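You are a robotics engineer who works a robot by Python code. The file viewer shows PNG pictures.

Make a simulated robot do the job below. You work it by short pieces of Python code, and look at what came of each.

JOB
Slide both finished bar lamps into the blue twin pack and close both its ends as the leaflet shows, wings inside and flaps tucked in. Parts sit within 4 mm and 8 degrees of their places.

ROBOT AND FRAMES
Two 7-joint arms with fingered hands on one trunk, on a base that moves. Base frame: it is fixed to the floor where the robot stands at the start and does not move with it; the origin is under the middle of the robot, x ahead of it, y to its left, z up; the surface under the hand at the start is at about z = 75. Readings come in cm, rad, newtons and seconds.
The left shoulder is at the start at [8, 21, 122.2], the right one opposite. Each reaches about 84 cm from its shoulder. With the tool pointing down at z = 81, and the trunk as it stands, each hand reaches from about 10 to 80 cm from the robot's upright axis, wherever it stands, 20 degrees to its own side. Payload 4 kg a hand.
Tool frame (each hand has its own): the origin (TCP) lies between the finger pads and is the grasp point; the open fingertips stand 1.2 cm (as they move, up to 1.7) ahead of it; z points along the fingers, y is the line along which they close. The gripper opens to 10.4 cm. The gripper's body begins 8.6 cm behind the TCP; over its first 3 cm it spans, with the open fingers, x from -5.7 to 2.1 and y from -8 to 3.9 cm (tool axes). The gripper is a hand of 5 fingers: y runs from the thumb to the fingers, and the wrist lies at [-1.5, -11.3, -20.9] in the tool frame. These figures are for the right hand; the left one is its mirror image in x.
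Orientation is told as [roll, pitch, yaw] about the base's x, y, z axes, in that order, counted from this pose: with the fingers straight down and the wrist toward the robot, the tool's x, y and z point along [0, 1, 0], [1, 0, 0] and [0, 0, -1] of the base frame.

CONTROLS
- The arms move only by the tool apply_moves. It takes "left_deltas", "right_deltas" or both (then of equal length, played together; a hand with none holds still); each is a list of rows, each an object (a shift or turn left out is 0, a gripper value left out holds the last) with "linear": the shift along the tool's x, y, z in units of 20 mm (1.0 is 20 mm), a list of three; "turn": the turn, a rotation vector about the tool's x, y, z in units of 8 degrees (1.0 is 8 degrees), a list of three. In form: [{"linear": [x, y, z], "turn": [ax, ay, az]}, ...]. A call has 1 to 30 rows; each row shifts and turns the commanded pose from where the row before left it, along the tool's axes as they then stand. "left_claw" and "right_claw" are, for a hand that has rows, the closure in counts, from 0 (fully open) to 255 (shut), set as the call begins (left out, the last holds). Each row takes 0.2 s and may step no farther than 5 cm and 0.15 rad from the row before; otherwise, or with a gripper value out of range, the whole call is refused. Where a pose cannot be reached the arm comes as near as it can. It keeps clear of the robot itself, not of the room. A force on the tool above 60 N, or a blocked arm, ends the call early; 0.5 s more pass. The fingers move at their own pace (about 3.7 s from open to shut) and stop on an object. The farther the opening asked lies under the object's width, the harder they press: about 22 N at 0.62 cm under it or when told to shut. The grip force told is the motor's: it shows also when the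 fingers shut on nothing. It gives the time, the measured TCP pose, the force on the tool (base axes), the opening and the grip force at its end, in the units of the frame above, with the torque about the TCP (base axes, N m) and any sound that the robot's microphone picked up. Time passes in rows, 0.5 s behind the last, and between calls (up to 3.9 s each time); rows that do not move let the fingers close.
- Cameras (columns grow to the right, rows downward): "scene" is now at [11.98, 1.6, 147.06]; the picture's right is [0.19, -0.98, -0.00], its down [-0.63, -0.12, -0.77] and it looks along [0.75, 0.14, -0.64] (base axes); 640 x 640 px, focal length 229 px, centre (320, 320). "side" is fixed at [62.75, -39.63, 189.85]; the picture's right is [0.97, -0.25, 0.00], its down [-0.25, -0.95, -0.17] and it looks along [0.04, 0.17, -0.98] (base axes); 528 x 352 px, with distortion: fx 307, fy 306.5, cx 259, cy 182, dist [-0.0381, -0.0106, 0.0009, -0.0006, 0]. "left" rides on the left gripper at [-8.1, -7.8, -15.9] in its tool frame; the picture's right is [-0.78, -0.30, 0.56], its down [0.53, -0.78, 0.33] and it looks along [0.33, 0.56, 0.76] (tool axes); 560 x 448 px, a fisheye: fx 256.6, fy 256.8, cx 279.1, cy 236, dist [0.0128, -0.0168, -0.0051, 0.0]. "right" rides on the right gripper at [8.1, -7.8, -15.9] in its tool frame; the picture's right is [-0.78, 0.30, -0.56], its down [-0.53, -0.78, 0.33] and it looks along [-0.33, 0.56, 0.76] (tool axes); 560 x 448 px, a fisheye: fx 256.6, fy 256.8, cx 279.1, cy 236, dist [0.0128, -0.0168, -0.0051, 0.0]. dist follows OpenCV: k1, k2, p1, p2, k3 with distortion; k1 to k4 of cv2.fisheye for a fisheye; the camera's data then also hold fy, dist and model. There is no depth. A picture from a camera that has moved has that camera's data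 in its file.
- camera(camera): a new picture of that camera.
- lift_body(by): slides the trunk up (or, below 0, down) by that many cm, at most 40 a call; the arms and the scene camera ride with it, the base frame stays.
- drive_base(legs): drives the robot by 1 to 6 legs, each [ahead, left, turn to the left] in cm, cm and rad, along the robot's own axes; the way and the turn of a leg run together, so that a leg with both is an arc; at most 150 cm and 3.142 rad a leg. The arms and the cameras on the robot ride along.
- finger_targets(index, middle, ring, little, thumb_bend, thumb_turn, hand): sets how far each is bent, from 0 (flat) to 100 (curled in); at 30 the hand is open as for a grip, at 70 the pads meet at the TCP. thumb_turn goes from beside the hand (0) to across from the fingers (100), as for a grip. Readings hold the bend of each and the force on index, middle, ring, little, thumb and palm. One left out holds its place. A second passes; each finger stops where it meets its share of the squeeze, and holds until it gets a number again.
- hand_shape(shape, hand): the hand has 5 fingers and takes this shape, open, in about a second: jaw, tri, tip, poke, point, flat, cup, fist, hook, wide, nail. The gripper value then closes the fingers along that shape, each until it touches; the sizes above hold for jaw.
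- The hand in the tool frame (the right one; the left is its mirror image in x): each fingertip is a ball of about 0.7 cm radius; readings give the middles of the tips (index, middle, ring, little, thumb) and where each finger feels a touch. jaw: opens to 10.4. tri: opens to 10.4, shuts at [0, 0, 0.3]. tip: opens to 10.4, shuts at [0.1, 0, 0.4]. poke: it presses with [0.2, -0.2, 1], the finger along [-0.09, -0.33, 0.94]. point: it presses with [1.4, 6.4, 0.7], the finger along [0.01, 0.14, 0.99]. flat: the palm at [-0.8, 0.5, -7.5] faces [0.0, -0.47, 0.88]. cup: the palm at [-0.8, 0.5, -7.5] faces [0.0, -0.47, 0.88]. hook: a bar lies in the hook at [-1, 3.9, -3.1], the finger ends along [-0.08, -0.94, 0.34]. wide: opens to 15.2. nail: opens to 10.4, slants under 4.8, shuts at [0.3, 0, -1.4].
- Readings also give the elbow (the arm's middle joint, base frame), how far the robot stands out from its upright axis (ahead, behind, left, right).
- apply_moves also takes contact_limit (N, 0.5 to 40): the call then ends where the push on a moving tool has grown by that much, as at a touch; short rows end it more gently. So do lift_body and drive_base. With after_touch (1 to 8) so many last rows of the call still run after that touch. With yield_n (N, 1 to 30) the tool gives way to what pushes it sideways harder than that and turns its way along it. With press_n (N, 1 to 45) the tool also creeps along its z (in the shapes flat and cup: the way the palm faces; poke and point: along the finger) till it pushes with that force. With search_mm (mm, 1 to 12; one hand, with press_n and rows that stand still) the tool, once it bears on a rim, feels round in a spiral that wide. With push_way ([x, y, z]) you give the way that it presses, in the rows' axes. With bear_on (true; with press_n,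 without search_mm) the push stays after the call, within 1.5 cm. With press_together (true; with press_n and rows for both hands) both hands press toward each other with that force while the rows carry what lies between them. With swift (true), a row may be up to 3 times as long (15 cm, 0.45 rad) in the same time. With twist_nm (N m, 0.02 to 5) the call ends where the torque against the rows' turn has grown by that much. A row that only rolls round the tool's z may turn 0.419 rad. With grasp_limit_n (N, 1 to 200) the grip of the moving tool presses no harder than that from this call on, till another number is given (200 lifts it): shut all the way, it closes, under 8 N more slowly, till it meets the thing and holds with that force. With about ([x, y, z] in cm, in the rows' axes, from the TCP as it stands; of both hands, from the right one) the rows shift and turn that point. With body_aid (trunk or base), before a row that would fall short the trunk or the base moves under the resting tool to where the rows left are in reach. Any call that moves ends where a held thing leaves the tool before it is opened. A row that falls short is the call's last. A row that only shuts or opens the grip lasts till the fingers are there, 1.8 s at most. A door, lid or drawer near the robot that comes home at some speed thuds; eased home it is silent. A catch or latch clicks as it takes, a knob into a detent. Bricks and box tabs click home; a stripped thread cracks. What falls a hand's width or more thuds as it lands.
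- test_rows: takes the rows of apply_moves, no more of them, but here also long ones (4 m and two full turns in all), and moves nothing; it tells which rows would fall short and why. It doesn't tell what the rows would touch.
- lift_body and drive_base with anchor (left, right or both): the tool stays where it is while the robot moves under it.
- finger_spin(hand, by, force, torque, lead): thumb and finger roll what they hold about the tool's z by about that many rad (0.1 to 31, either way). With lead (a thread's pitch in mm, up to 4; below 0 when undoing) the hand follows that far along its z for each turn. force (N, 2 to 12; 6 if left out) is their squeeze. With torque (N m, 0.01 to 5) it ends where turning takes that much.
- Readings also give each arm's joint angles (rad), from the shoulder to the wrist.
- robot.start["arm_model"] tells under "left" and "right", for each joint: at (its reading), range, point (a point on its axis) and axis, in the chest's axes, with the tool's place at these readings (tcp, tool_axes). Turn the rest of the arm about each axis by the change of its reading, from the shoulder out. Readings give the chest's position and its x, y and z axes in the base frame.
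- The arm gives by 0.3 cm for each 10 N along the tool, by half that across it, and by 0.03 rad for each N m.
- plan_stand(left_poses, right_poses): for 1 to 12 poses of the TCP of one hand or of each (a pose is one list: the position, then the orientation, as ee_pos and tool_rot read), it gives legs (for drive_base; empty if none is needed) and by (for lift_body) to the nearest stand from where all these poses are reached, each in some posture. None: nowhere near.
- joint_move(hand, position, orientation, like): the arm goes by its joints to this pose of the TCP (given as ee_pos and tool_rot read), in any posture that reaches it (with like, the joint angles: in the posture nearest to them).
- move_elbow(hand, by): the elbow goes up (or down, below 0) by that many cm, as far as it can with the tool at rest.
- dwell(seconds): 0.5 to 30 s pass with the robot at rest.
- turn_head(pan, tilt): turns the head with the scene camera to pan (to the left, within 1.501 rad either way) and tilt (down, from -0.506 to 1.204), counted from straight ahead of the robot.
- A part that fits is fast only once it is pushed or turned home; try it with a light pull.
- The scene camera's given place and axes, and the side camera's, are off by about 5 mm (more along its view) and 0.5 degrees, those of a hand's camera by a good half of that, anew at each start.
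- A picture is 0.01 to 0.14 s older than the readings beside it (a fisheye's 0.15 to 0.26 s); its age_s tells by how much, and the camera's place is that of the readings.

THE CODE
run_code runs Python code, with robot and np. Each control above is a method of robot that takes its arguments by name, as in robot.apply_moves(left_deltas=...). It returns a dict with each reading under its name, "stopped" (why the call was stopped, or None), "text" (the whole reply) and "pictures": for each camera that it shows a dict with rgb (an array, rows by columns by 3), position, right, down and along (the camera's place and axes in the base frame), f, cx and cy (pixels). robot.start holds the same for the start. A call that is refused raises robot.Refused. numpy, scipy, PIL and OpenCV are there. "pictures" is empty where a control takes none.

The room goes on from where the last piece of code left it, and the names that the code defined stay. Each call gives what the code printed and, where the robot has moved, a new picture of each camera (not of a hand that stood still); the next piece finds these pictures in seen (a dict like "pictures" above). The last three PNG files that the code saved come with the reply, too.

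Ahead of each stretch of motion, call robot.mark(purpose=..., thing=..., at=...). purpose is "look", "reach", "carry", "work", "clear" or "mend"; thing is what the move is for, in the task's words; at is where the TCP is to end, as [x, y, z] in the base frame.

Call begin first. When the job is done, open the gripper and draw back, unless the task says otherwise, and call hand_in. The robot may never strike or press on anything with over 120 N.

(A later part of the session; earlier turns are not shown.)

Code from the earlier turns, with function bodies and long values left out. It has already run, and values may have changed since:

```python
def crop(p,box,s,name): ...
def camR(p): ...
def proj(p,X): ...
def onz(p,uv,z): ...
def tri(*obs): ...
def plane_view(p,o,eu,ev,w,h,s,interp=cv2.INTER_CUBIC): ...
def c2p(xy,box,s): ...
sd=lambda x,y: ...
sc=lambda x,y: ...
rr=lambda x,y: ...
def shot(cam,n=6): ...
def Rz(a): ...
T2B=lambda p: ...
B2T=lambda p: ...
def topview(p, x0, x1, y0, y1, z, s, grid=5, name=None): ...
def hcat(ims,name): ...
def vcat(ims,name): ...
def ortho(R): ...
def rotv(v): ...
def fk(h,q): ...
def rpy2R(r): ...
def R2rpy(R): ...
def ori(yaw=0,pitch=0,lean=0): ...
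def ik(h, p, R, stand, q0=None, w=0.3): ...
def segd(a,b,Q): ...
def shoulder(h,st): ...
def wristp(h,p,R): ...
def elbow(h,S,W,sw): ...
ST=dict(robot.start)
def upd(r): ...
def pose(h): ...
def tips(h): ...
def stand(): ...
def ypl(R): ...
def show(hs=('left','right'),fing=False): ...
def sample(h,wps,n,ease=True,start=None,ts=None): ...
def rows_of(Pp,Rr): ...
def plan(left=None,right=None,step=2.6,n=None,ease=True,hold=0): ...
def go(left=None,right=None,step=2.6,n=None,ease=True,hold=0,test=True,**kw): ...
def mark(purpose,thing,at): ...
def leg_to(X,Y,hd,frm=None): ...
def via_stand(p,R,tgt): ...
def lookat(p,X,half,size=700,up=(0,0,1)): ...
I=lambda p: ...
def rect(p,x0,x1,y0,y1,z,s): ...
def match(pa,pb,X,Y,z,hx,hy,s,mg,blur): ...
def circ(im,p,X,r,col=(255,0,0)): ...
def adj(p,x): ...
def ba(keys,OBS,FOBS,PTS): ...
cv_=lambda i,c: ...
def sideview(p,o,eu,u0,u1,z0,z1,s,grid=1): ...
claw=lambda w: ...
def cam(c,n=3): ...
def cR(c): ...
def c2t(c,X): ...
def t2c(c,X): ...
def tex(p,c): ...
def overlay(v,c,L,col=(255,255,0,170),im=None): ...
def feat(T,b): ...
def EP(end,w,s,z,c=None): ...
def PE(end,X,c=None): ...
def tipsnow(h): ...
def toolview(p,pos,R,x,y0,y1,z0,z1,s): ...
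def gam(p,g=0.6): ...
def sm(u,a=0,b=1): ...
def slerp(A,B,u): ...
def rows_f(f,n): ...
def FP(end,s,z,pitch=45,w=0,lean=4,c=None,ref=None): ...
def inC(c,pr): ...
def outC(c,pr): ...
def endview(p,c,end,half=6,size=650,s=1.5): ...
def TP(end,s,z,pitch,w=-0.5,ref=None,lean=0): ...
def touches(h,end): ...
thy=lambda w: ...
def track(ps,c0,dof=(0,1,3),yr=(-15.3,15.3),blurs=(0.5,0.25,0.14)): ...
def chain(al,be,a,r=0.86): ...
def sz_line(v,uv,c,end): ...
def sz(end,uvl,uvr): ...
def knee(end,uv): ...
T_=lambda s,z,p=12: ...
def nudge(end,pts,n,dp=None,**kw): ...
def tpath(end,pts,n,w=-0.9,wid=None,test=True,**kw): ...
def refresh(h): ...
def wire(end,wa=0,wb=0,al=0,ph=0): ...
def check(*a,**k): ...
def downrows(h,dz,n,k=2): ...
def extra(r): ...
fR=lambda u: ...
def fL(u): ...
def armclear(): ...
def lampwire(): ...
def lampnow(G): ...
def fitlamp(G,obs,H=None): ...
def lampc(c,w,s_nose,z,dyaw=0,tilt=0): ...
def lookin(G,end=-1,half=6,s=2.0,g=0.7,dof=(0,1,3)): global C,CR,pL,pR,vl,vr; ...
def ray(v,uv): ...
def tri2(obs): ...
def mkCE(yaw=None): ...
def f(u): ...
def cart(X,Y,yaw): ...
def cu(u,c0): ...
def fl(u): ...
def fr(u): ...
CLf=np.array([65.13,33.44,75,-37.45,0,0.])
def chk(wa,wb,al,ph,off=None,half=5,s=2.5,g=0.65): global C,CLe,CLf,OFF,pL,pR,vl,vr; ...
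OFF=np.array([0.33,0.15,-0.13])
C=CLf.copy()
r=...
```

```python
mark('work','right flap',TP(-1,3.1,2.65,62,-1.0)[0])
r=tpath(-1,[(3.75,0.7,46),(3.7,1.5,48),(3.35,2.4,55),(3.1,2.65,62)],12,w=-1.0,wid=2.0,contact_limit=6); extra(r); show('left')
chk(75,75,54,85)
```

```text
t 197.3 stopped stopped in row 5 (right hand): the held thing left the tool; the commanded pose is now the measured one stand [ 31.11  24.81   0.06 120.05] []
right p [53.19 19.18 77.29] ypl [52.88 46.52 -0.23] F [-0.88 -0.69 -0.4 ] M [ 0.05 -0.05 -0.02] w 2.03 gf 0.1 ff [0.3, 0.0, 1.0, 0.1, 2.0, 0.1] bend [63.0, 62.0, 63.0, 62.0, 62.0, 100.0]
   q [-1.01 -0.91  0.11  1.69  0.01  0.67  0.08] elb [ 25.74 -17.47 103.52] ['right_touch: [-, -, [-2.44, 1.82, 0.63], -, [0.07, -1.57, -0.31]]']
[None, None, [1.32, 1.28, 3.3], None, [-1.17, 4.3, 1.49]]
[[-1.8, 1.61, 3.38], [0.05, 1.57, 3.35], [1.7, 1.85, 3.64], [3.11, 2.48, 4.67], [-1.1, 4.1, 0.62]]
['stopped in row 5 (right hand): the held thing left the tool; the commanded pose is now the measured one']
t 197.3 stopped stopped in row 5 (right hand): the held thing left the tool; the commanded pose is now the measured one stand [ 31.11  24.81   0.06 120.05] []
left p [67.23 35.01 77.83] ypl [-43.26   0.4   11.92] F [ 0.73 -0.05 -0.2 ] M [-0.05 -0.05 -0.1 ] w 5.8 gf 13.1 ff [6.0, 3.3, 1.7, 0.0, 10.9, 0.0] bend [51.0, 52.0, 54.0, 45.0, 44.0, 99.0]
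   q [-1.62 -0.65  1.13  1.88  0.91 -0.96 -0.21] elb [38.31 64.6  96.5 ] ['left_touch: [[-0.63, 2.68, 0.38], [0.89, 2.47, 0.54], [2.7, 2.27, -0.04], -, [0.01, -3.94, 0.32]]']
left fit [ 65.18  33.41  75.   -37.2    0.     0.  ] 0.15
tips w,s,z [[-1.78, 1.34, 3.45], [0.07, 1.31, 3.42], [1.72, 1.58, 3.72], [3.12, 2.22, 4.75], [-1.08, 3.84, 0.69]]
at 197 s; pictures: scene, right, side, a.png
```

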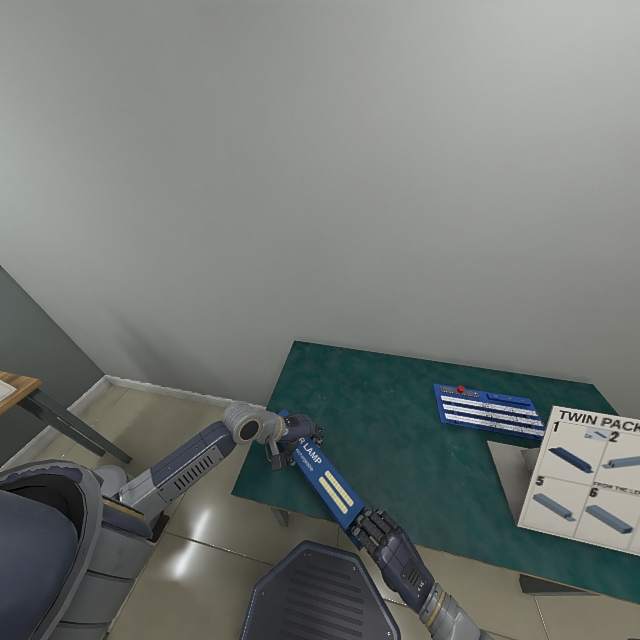

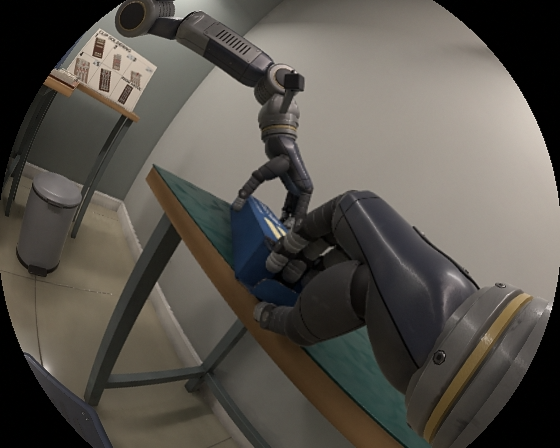

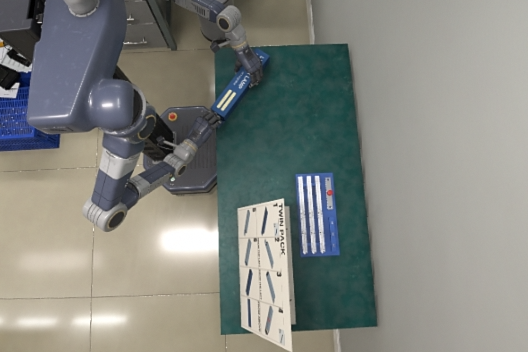

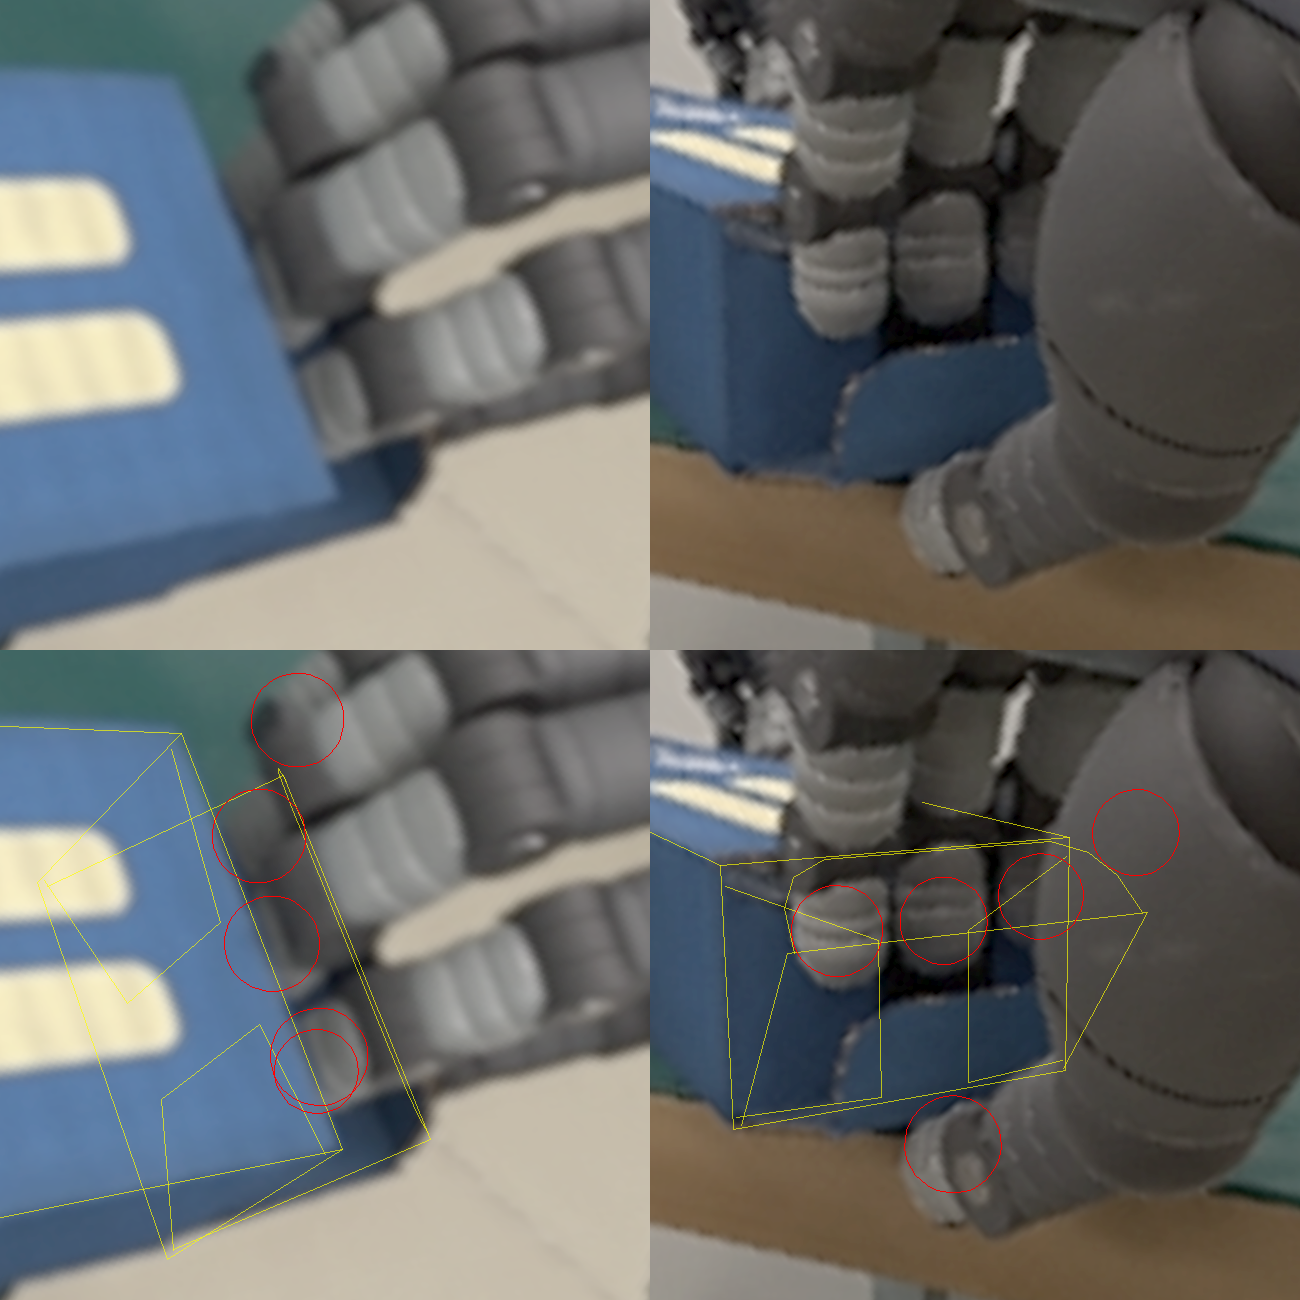

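```python
OFF=np.array([0.35,0.25,-0.1]); C=CLf.copy(); C[:3]=c2t(CLf,OFF); print(PE(-1,tips('right')).round(2).tolist())
r=tpath(-1,[(3.5,0.65,46.5),(3.35,1.0,47),(3.45,1.6,50)],7,w=-1.0,left_deltas=downrows('left',0.2,7)); extra(r); show('left')
chk(78,78,37,80)
```

```text
[[-1.8, 1.44, 3.42], [0.05, 1.41, 3.39], [1.7, 1.68, 3.69], [3.1, 2.32, 4.72], [-1.1, 3.94, 0.66]]
t 199.2 stopped None stand [ 31.11  24.81   0.06 120.05] []
right p [53.45 19.43 78.01] ypl [52.71 49.85  0.11] F [-1.8  -2.12 -5.3 ] M [ 0.01 -0.02 -0.01] w 1.96 gf 0.0 ff [0.2, 0.0, 0.0, 0.0, 4.9, 0.0] bend [63.0, 62.0, 59.0, 62.0, 62.0, 100.0]
   q [-1.   -0.9   0.11  1.67  0.01  0.74  0.07] elb [ 25.35 -17.03 103.  ] ['right_touch: [[0.22, 1.78, 1.12], -, -, -, [-0.06, -1.53, 0.02]]']
[[-1.45, 0.7, 3.75], None, None, None, [-1.18, 3.67, 1.93]]
[[-1.93, 1.37, 4.14], [-0.08, 1.34, 4.12], [1.56, 1.26, 4.7], [2.97, 2.36, 5.4], [-1.21, 3.74, 1.32]]
[]
t 199.2 stopped None stand [ 31.11  24.81   0.06 120.05] []
left p [67.39 35.1  78.  ] ypl [-43.09   0.46  11.75] F [1.32 3.44 6.4 ] M [ 0.04  0.05 -0.02] w 5.83 gf 12.5 ff [6.4, 3.3, 1.5, 0.0, 11.9, 0.0] bend [51.0, 52.0, 54.0, 45.0, 44.0, 99.0]
   q [-1.63 -0.64  1.13  1.88  0.91 -0.96 -0.21] elb [38.52 64.28 96.42] ['left_touch: [[-0.65, 2.72, 0.42], [1.02, 2.46, 0.39], [2.72, 2.32, 0.02], -, [0.01, -3.85, 0.31]]']
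left fit [ 65.45  33.36  75.   -36.43   0.     0.  ] 0.23
tips w,s,z [[-2.22, 1.38, 4.2], [-0.37, 1.38, 4.18], [1.27, 1.31, 4.75], [2.66, 2.43, 5.46], [-1.54, 3.77, 1.38]]
at 199 s; pictures: scene, right, side, a.png
```

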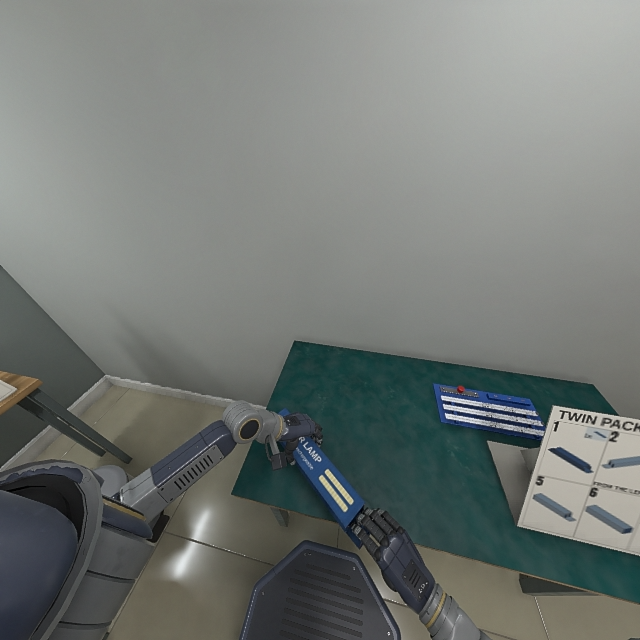

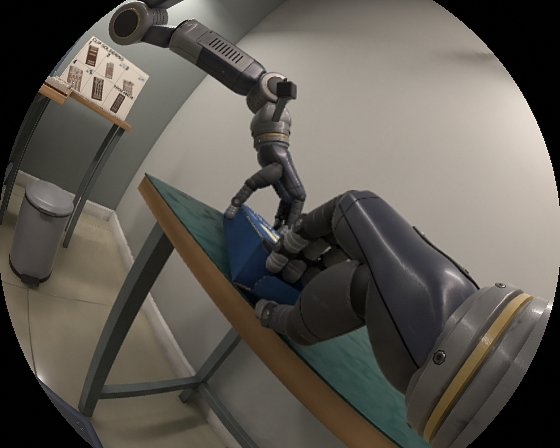

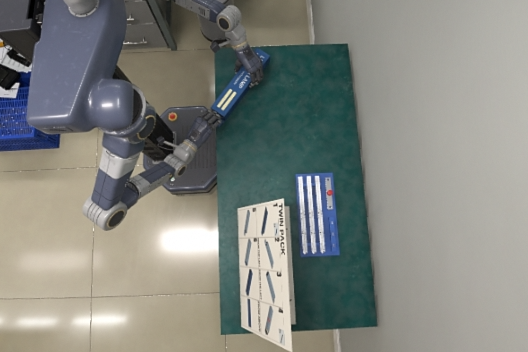

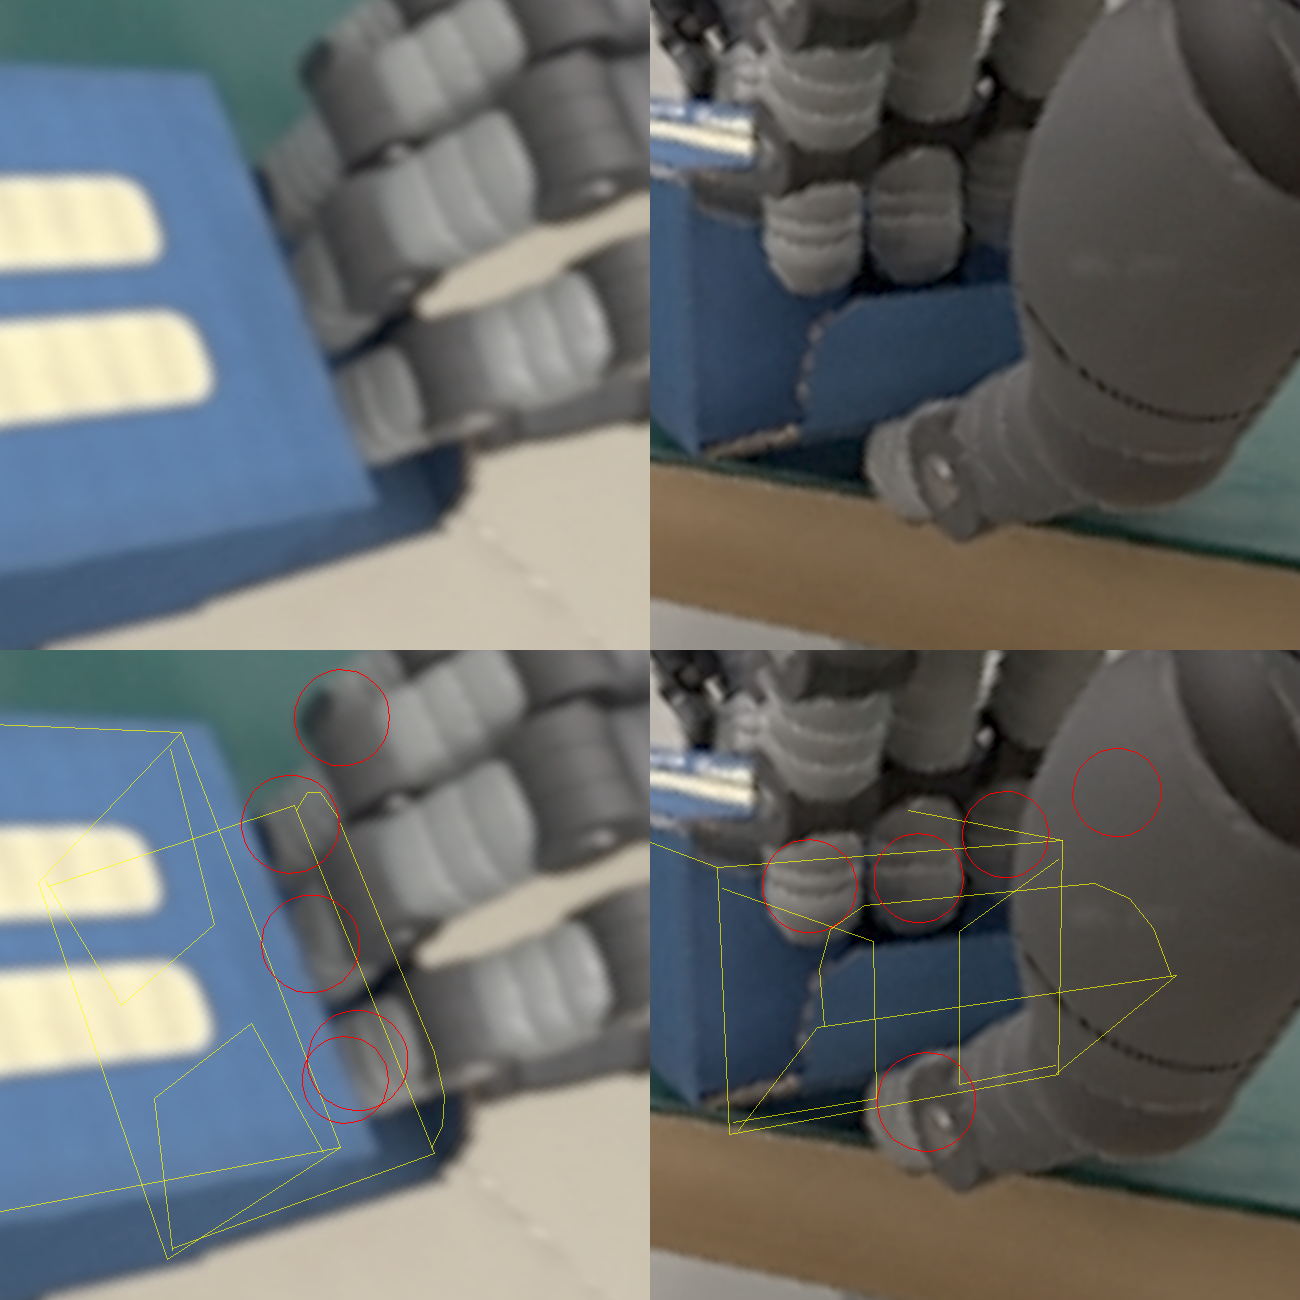

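```python
CLf=np.array([65.25,33.5,75,-36.9,0,0.]); C=CLf.copy(); C[:3]=c2t(CLf,OFF); print(PE(-1,tips('right')).round(2).tolist())
mark('mend','right wings',TP(-1,3.7,0.1,42,-1.1)[0])
r=tpath(-1,[(4.45,0.45,46),(4.5,-0.15,43),(3.85,-0.15,42)],8,w=-1.1); extra(r); show('left')
chk(82,82,12,78)
```

```text
[[-1.84, 1.39, 4.2], [0.01, 1.37, 4.18], [1.65, 1.29, 4.75], [3.05, 2.4, 5.46], [-1.14, 3.77, 1.38]]
t 201.3 stopped None stand [ 31.1   24.81   0.06 120.05] []
right p [53.55 19.66 76.58] ypl [53.23 42.63 -0.34] F [-1.94 -3.88 -0.5 ] M [ 0.15 -0.07 -0.04] w 1.99 gf 0.0 ff [0.4, 3.5, 0.5, 0.1, 0.3, 0.0] bend [63.0, 65.0, 62.0, 62.0, 62.0, 100.0]
   q [-1.03 -0.9   0.12  1.73  0.01  0.56  0.09] elb [ 26.4  -17.35 103.27] ['right_touch: [[0.17, 2.4, 0.66], [-1.2, 3.65, -0.37], [-2.4, 2.38, 0.4], -, [0.02, -1.47, -0.8]]']
[[-1.57, 0.36, 2.82], [-0.19, 0.13, 4.42], [1.0, 0.53, 2.99], None, [-1.4, 4.19, 1.27]]
[[-2.09, 1.12, 2.54], [-0.29, 1.21, 2.44], [1.27, 1.29, 2.76], [2.82, 1.9, 3.89], [-1.43, 3.68, 0.45]]
[]
t 201.3 stopped None stand [ 31.1   24.81   0.06 120.05] []
left p [67.27 34.96 77.74] ypl [-43.2   0.4  11.8] F [0.75 3.22 2.  ] M [-0.02  0.03 -0.03] w 5.82 gf 12.9 ff [6.1, 3.1, 1.4, 0.1, 11.2, 0.0] bend [51.0, 52.0, 54.0, 45.0, 44.0, 99.0]
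   q [-1.62 -0.64  1.13  1.87  0.9  -0.96 -0.21] elb [38.52 64.28 96.42] ['left_touch: [[-0.61, 2.66, 0.42], [0.99, 2.5, 0.41], [2.74, 2.32, -0.04], -, [-0.07, -3.97, 0.29]]']
left fit [ 65.2   33.46  75.   -37.17   0.     0.  ] 0.16
tips w,s,z [[-1.76, 1.0, 2.49], [0.05, 1.09, 2.38], [1.6, 1.15, 2.71], [3.16, 1.75, 3.83], [-1.08, 3.56, 0.4]]
at 201 s; pictures: scene, right, side, a.png
```

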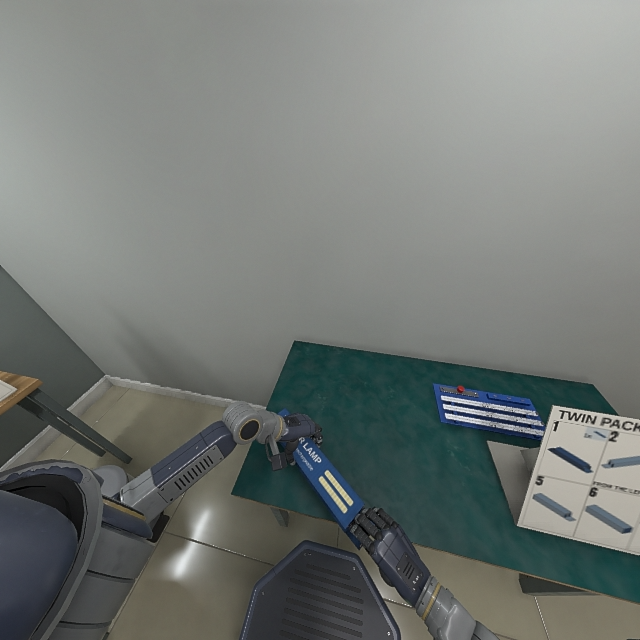

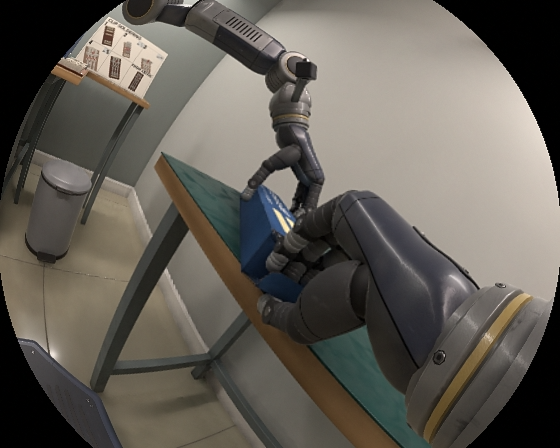

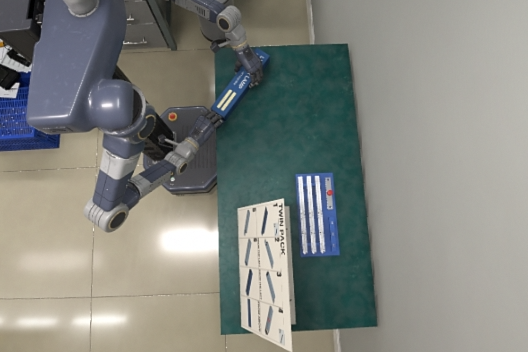

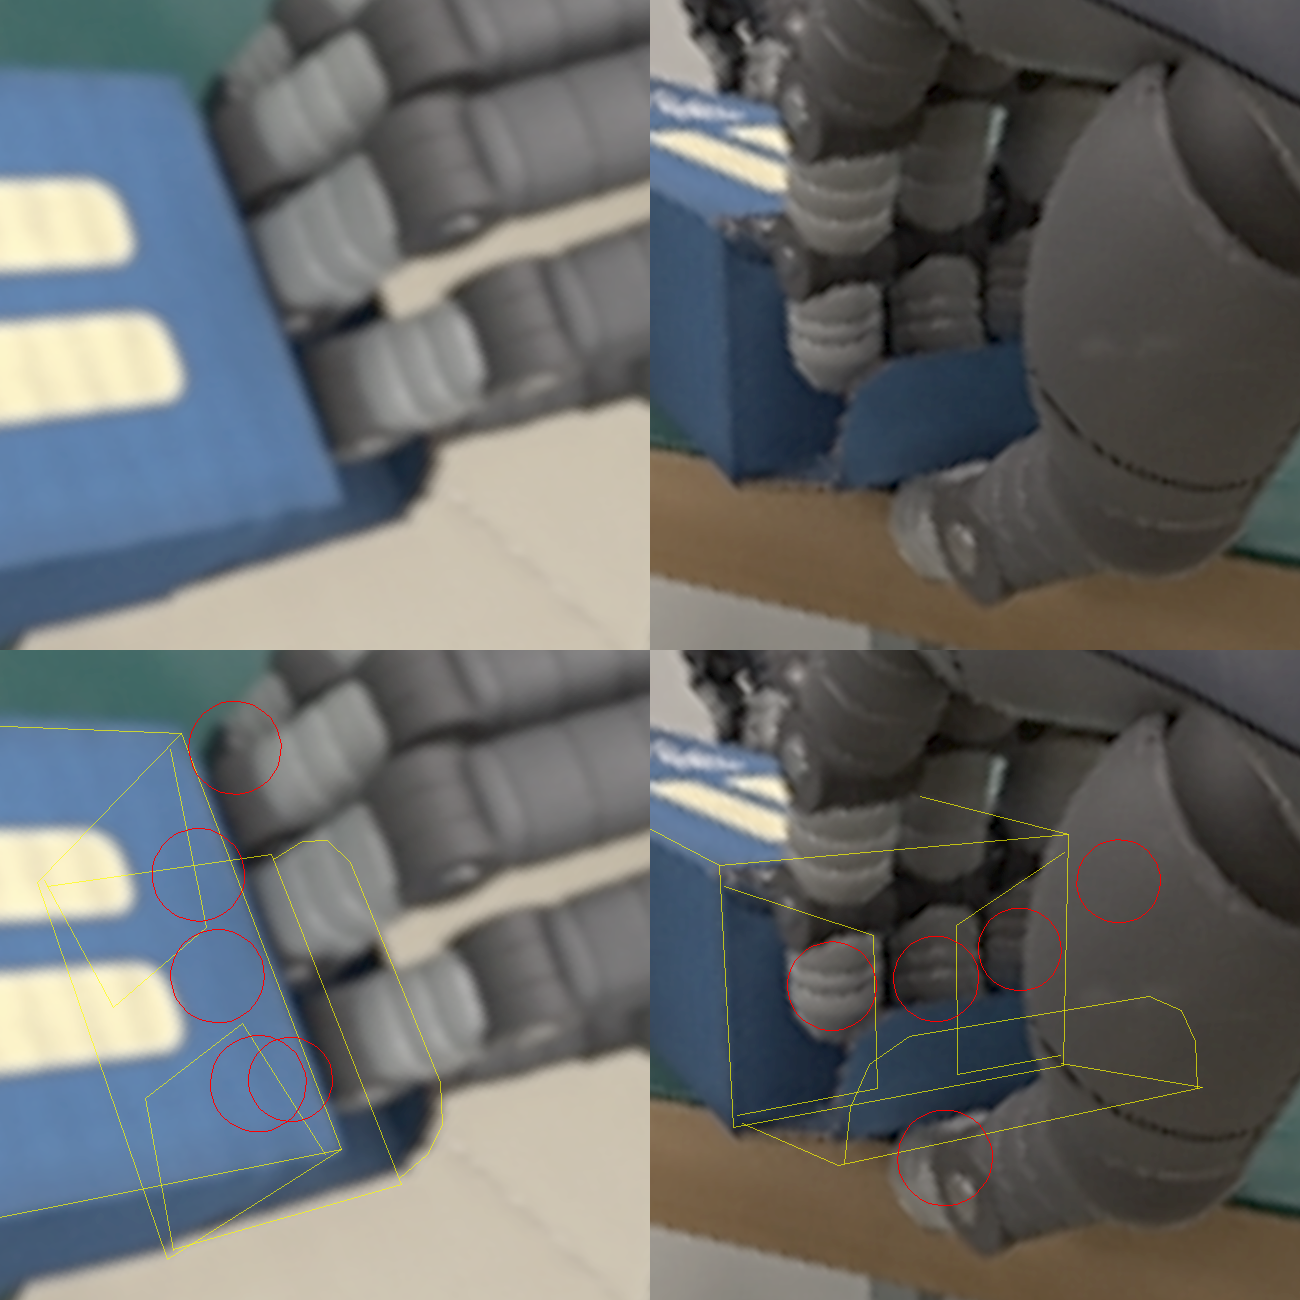

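```python
mark('work','right flap',TP(-1,3.1,2.65,62,-1.0)[0])
r=upd(robot.finger_targets(index=62,middle=66,ring=61,little=62,thumb_bend=67,hand='right')); show('right'); extra(r); print(PE(-1,tips('right')).round(2).tolist(),touches('right',-1))
if max(ST['right_finger forces'])<4 and ST['right_finger forces'][4]<1.5:
    r=nudge(-1,[(0.08,0.45),(0.05,0.9)],5,dp=[2,3]); extra(r)
chk(82,82,42,80)
```

```text
t 202.7 stopped None stand [ 31.11  24.81   0.06 120.05] []
right p [53.45 19.72 76.54] ypl [53.4  42.51  0.23] F [-0.71 -1.48 -0.2 ] M [ 0.02 -0.03 -0.01] w 1.68 gf 0.5 ff [0.5, 0.7, 0.2, 0.1, 0.2, 0.1] bend [63.0, 65.0, 64.0, 62.0, 65.0, 100.0]
   q [-1.02 -0.9   0.12  1.73  0.01  0.55  0.09] elb [ 26.44 -17.61 102.62] ['right_touch: [[0.21, 2.35, 0.6], [-1.19, 3.66, -0.38], -, -, -]']
[]
[[-2.11, 1.08, 2.49], [-0.35, 1.24, 2.2], [1.34, 1.33, 2.69], [2.79, 1.85, 3.87], [-1.29, 3.41, 0.5]] [[-1.63, 0.39, 2.79], [-0.24, 0.07, 4.4], None, None, None]
t 204.3 stopped None stand [ 31.11  24.81   0.06 120.05] []
right p [53.5  19.63 77.52] ypl [53.28 44.98  0.06] F [-1.64 -0.96 -0.9 ] M [ 0.01 -0.01  0.02] w 1.52 gf 0.2 ff [0.3, 0.0, 0.0, 0.0, 0.6, 0.0] bend [63.0, 65.0, 61.0, 62.0, 66.0, 100.0]
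   q [-1.02 -0.91  0.12  1.73  0.01  0.61  0.09] elb [ 25.92 -17.65 103.28] ['right_touch: [[0.23, 1.9, 0.92], -, -, -, [-0.17, -0.57, 0.16]]']
[[-1.56, 0.57, 3.31], None, None, None, [-1.15, 2.85, 2.1]] [-0.13, -1.21, 0.34]
[]
left fit [ 65.14  33.53  75.   -37.29   0.     0.  ] 0.16
tips w,s,z [[-1.74, 1.08, 3.65], [0.08, 1.22, 3.44], [1.61, 1.15, 4.11], [3.17, 1.9, 4.98], [-0.9, 3.1, 1.63]]
at 205 s; pictures: scene, right, side, a.png
```

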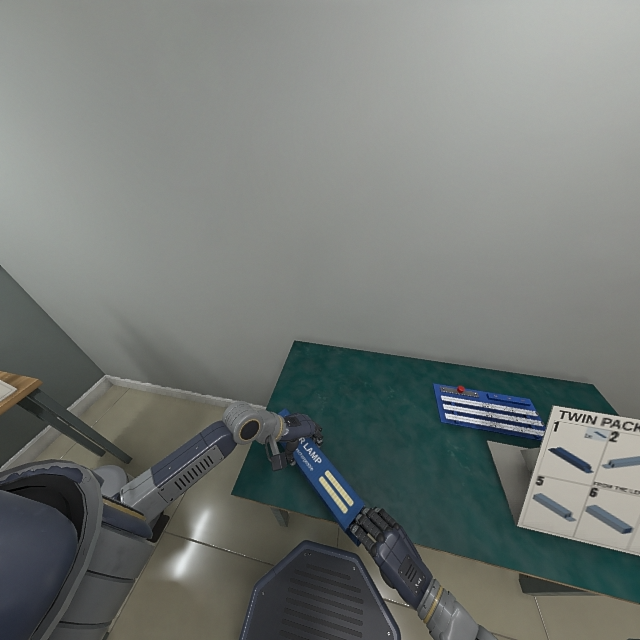

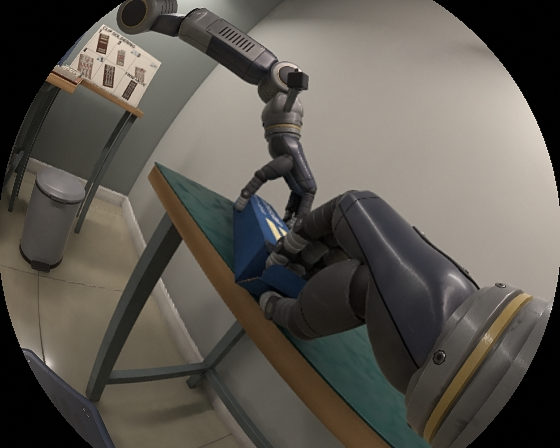

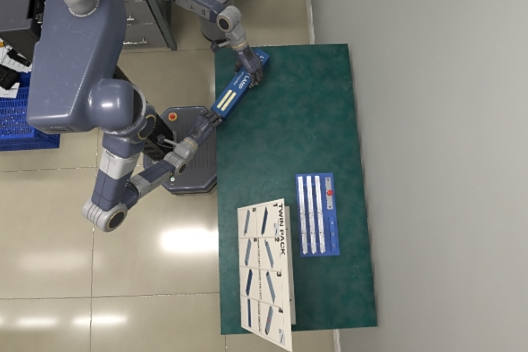

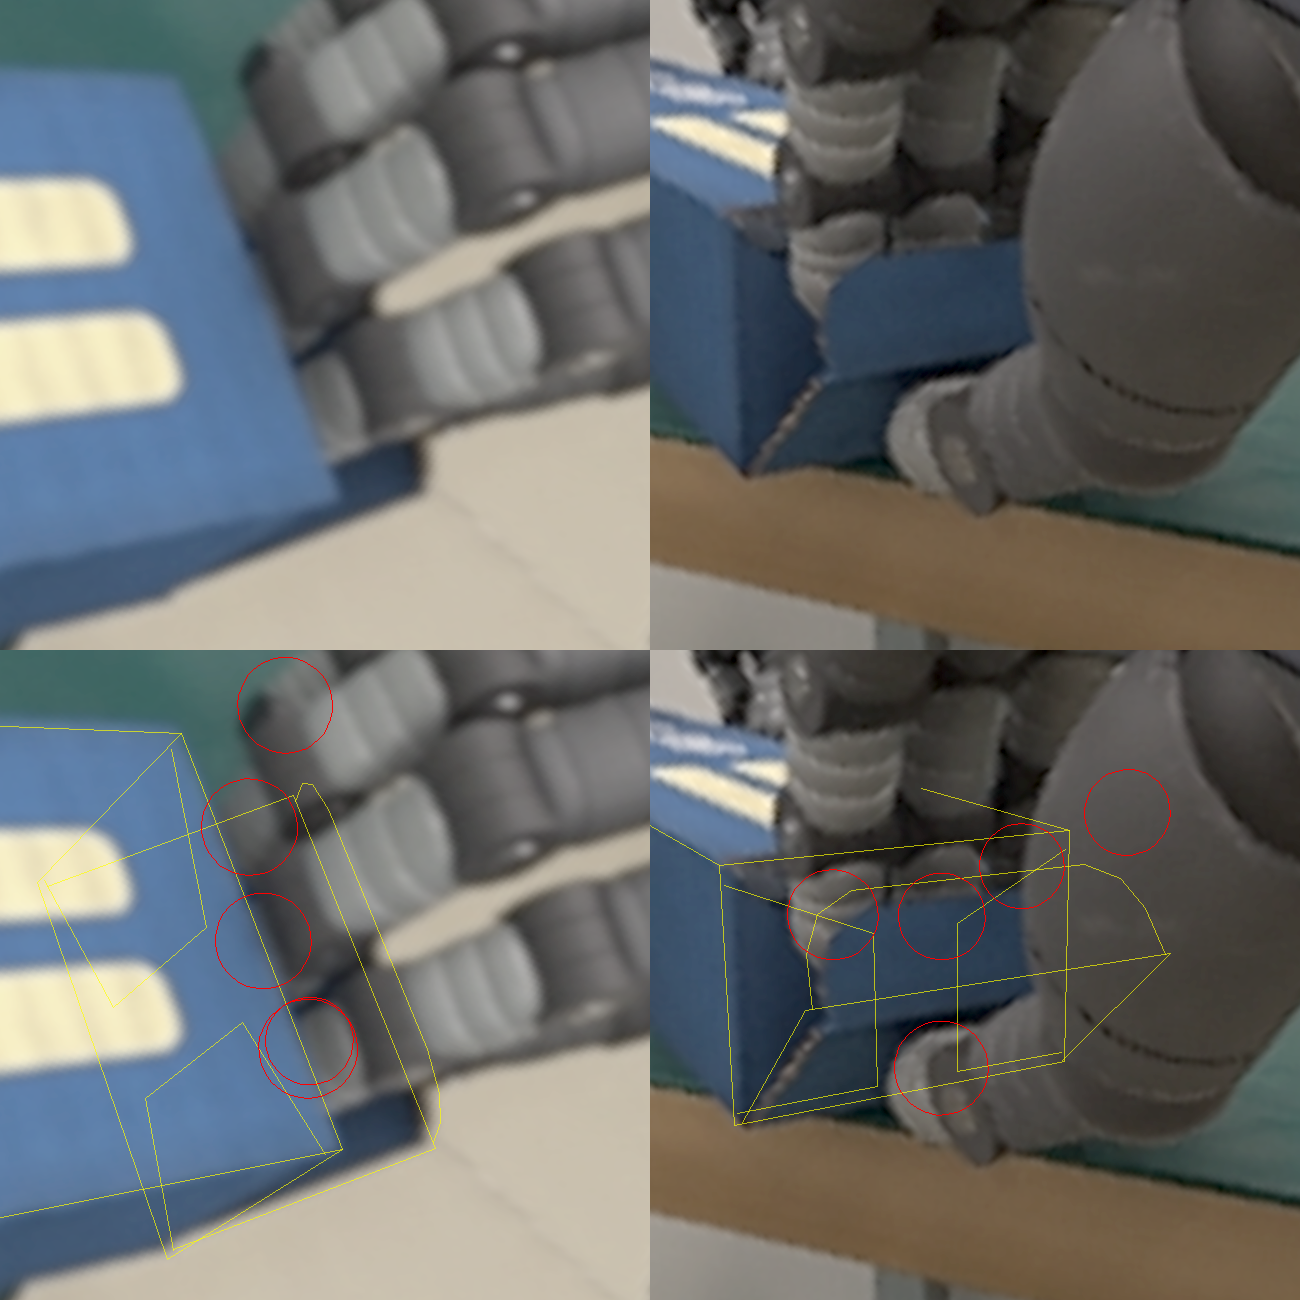

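```python
OFF=np.array([0.45,0.3,-0.1]); C=CLf.copy(); C[:3]=c2t(CLf,OFF)
r=tpath(-1,[(3.35,2.05,50),(3.35,2.4,56),(3.1,2.68,62)],9,w=-1.0,wid=2.1); extra(r); show('left')
chk(82,82,52,82)
```

```text
t 207.7 stopped None stand [ 31.11  24.81   0.06 120.05] []
right p [53.82 19.46 79.21] ypl [52.88 62.17  0.06] F [-0.69  0.37 -0.7 ] M [ 0.02 -0.03 -0.01] w 2.12 gf 0.1 ff [0.1, 0.1, 0.0, 0.0, 0.6, 0.1] bend [63.0, 62.0, 62.0, 62.0, 62.0, 100.0]
   q [-0.99 -0.81  0.11  1.49  0.01  1.04  0.07] elb [ 26.39 -15.49 100.75] ['right_touch: [-, -, -, -, [0.01, -1.05, 0.61]]']
[None, None, None, None, [-0.94, 2.53, 3.1]]
[[-1.63, 1.5, 5.61], [0.13, 1.44, 5.62], [1.74, 1.69, 5.86], [3.27, 2.7, 6.62], [-0.86, 3.07, 2.62]]
[]
t 207.7 stopped None stand [ 31.11  24.81   0.06 120.05] []
left p [67.26 34.94 77.74] ypl [-43.2    0.34  11.8 ] F [1.03 1.44 3.  ] M [-0.02 -0.01 -0.07] w 5.82 gf 12.9 ff [6.1, 3.3, 1.4, 0.0, 11.3, 0.0] bend [51.0, 52.0, 54.0, 45.0, 44.0, 99.0]
   q [-1.62 -0.64  1.13  1.87  0.9  -0.96 -0.21] elb [38.44 64.36 96.33] ['left_touch: [[-0.66, 2.8, 0.39], [1.1, 2.5, 0.4], [2.72, 2.31, -0.01], -, [-0.04, -3.92, 0.37]]']
left fit [ 65.14  33.53  75.   -37.29   0.     0.  ] 0.16
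tips w,s,z [[-1.51, 1.5, 5.62], [0.25, 1.44, 5.64], [1.86, 1.69, 5.88], [3.39, 2.71, 6.64], [-0.74, 3.07, 2.63]]
at 208 s; pictures: scene, right, side, a.png
```

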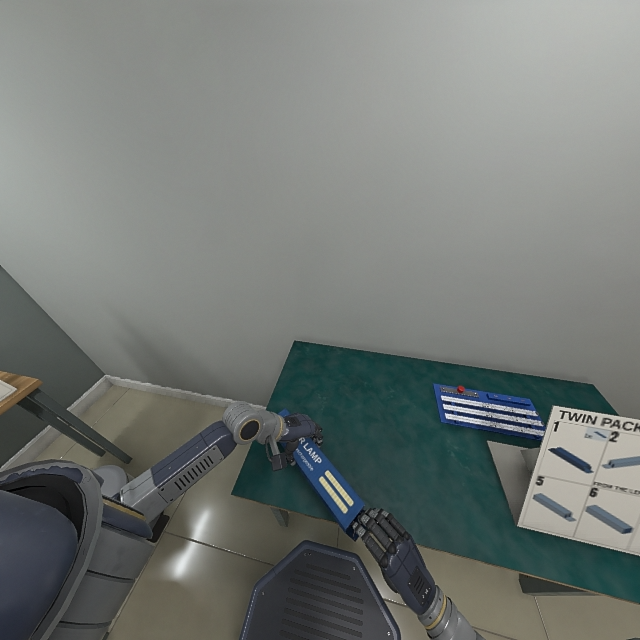

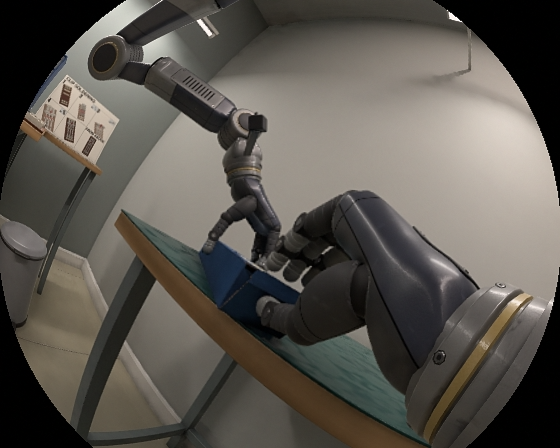

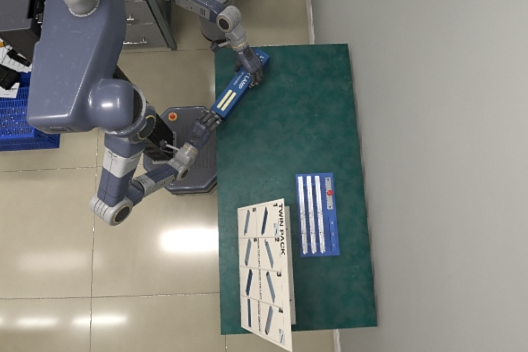

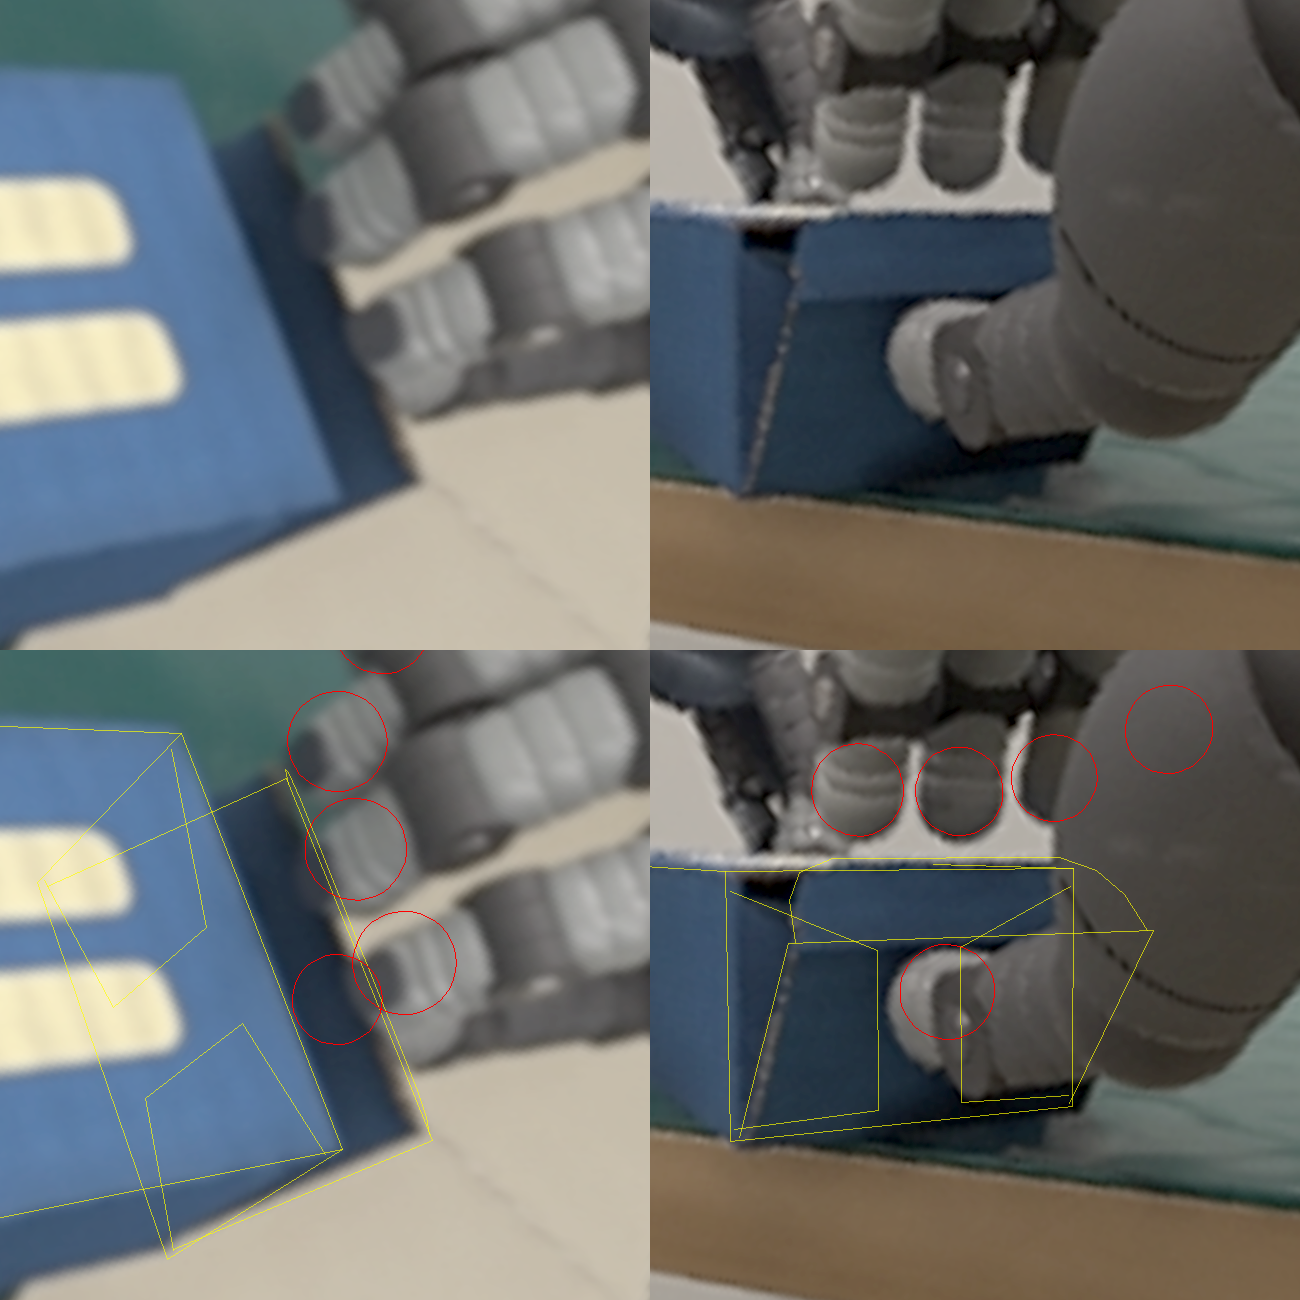

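```python
OFF=np.array([0.55,0.3,-0.13]); C=CLf.copy(); C[:3]=c2t(CLf,OFF)
mark('work','right flap',TP(-1,0.8,3.3,62,-1.0)[0])
r=upd(robot.finger_targets(index=71,middle=71,ring=71,hand='right')); show('right'); extra(r); T=PE(-1,tips('right')); print(T.round(2).tolist(),touches('right',-1))
chk(82,82,52,105)
```

```text
t 209.0 stopped None stand [ 31.11  24.81   0.06 120.05] []
right p [53.8  19.44 79.21] ypl [52.94 62.34  0.11] F [-1.24  0.05 -0.7 ] M [0.03 0.05 0.  ] w 1.5 gf 0.2 ff [0.0, 0.3, 0.1, 0.1, 0.8, 0.1] bend [68.0, 68.0, 70.0, 62.0, 62.0, 100.0]
   q [-0.99 -0.81  0.11  1.5   0.01  1.04  0.07] elb [ 26.39 -15.49 100.75] ['right_touch: [-, [-1.09, 0.51, 0.86], -, -, [-0.08, -1.19, 0.62]]']
[]
[[-1.81, 1.8, 5.04], [0.02, 1.67, 4.88], [1.65, 2.35, 5.1], [3.21, 2.76, 6.63], [-0.9, 3.17, 2.6]] [None, [0.05, 1.6, 4.39], None, None, [-0.96, 2.6, 3.0]]
left fit [ 65.14  33.52  75.   -37.28   0.     0.  ] 0.16
tips w,s,z [[-1.69, 1.79, 5.05], [0.14, 1.66, 4.89], [1.77, 2.34, 5.11], [3.33, 2.74, 6.65], [-0.79, 3.16, 2.61]]
at 209 s; pictures: scene, right, side, a.png
```

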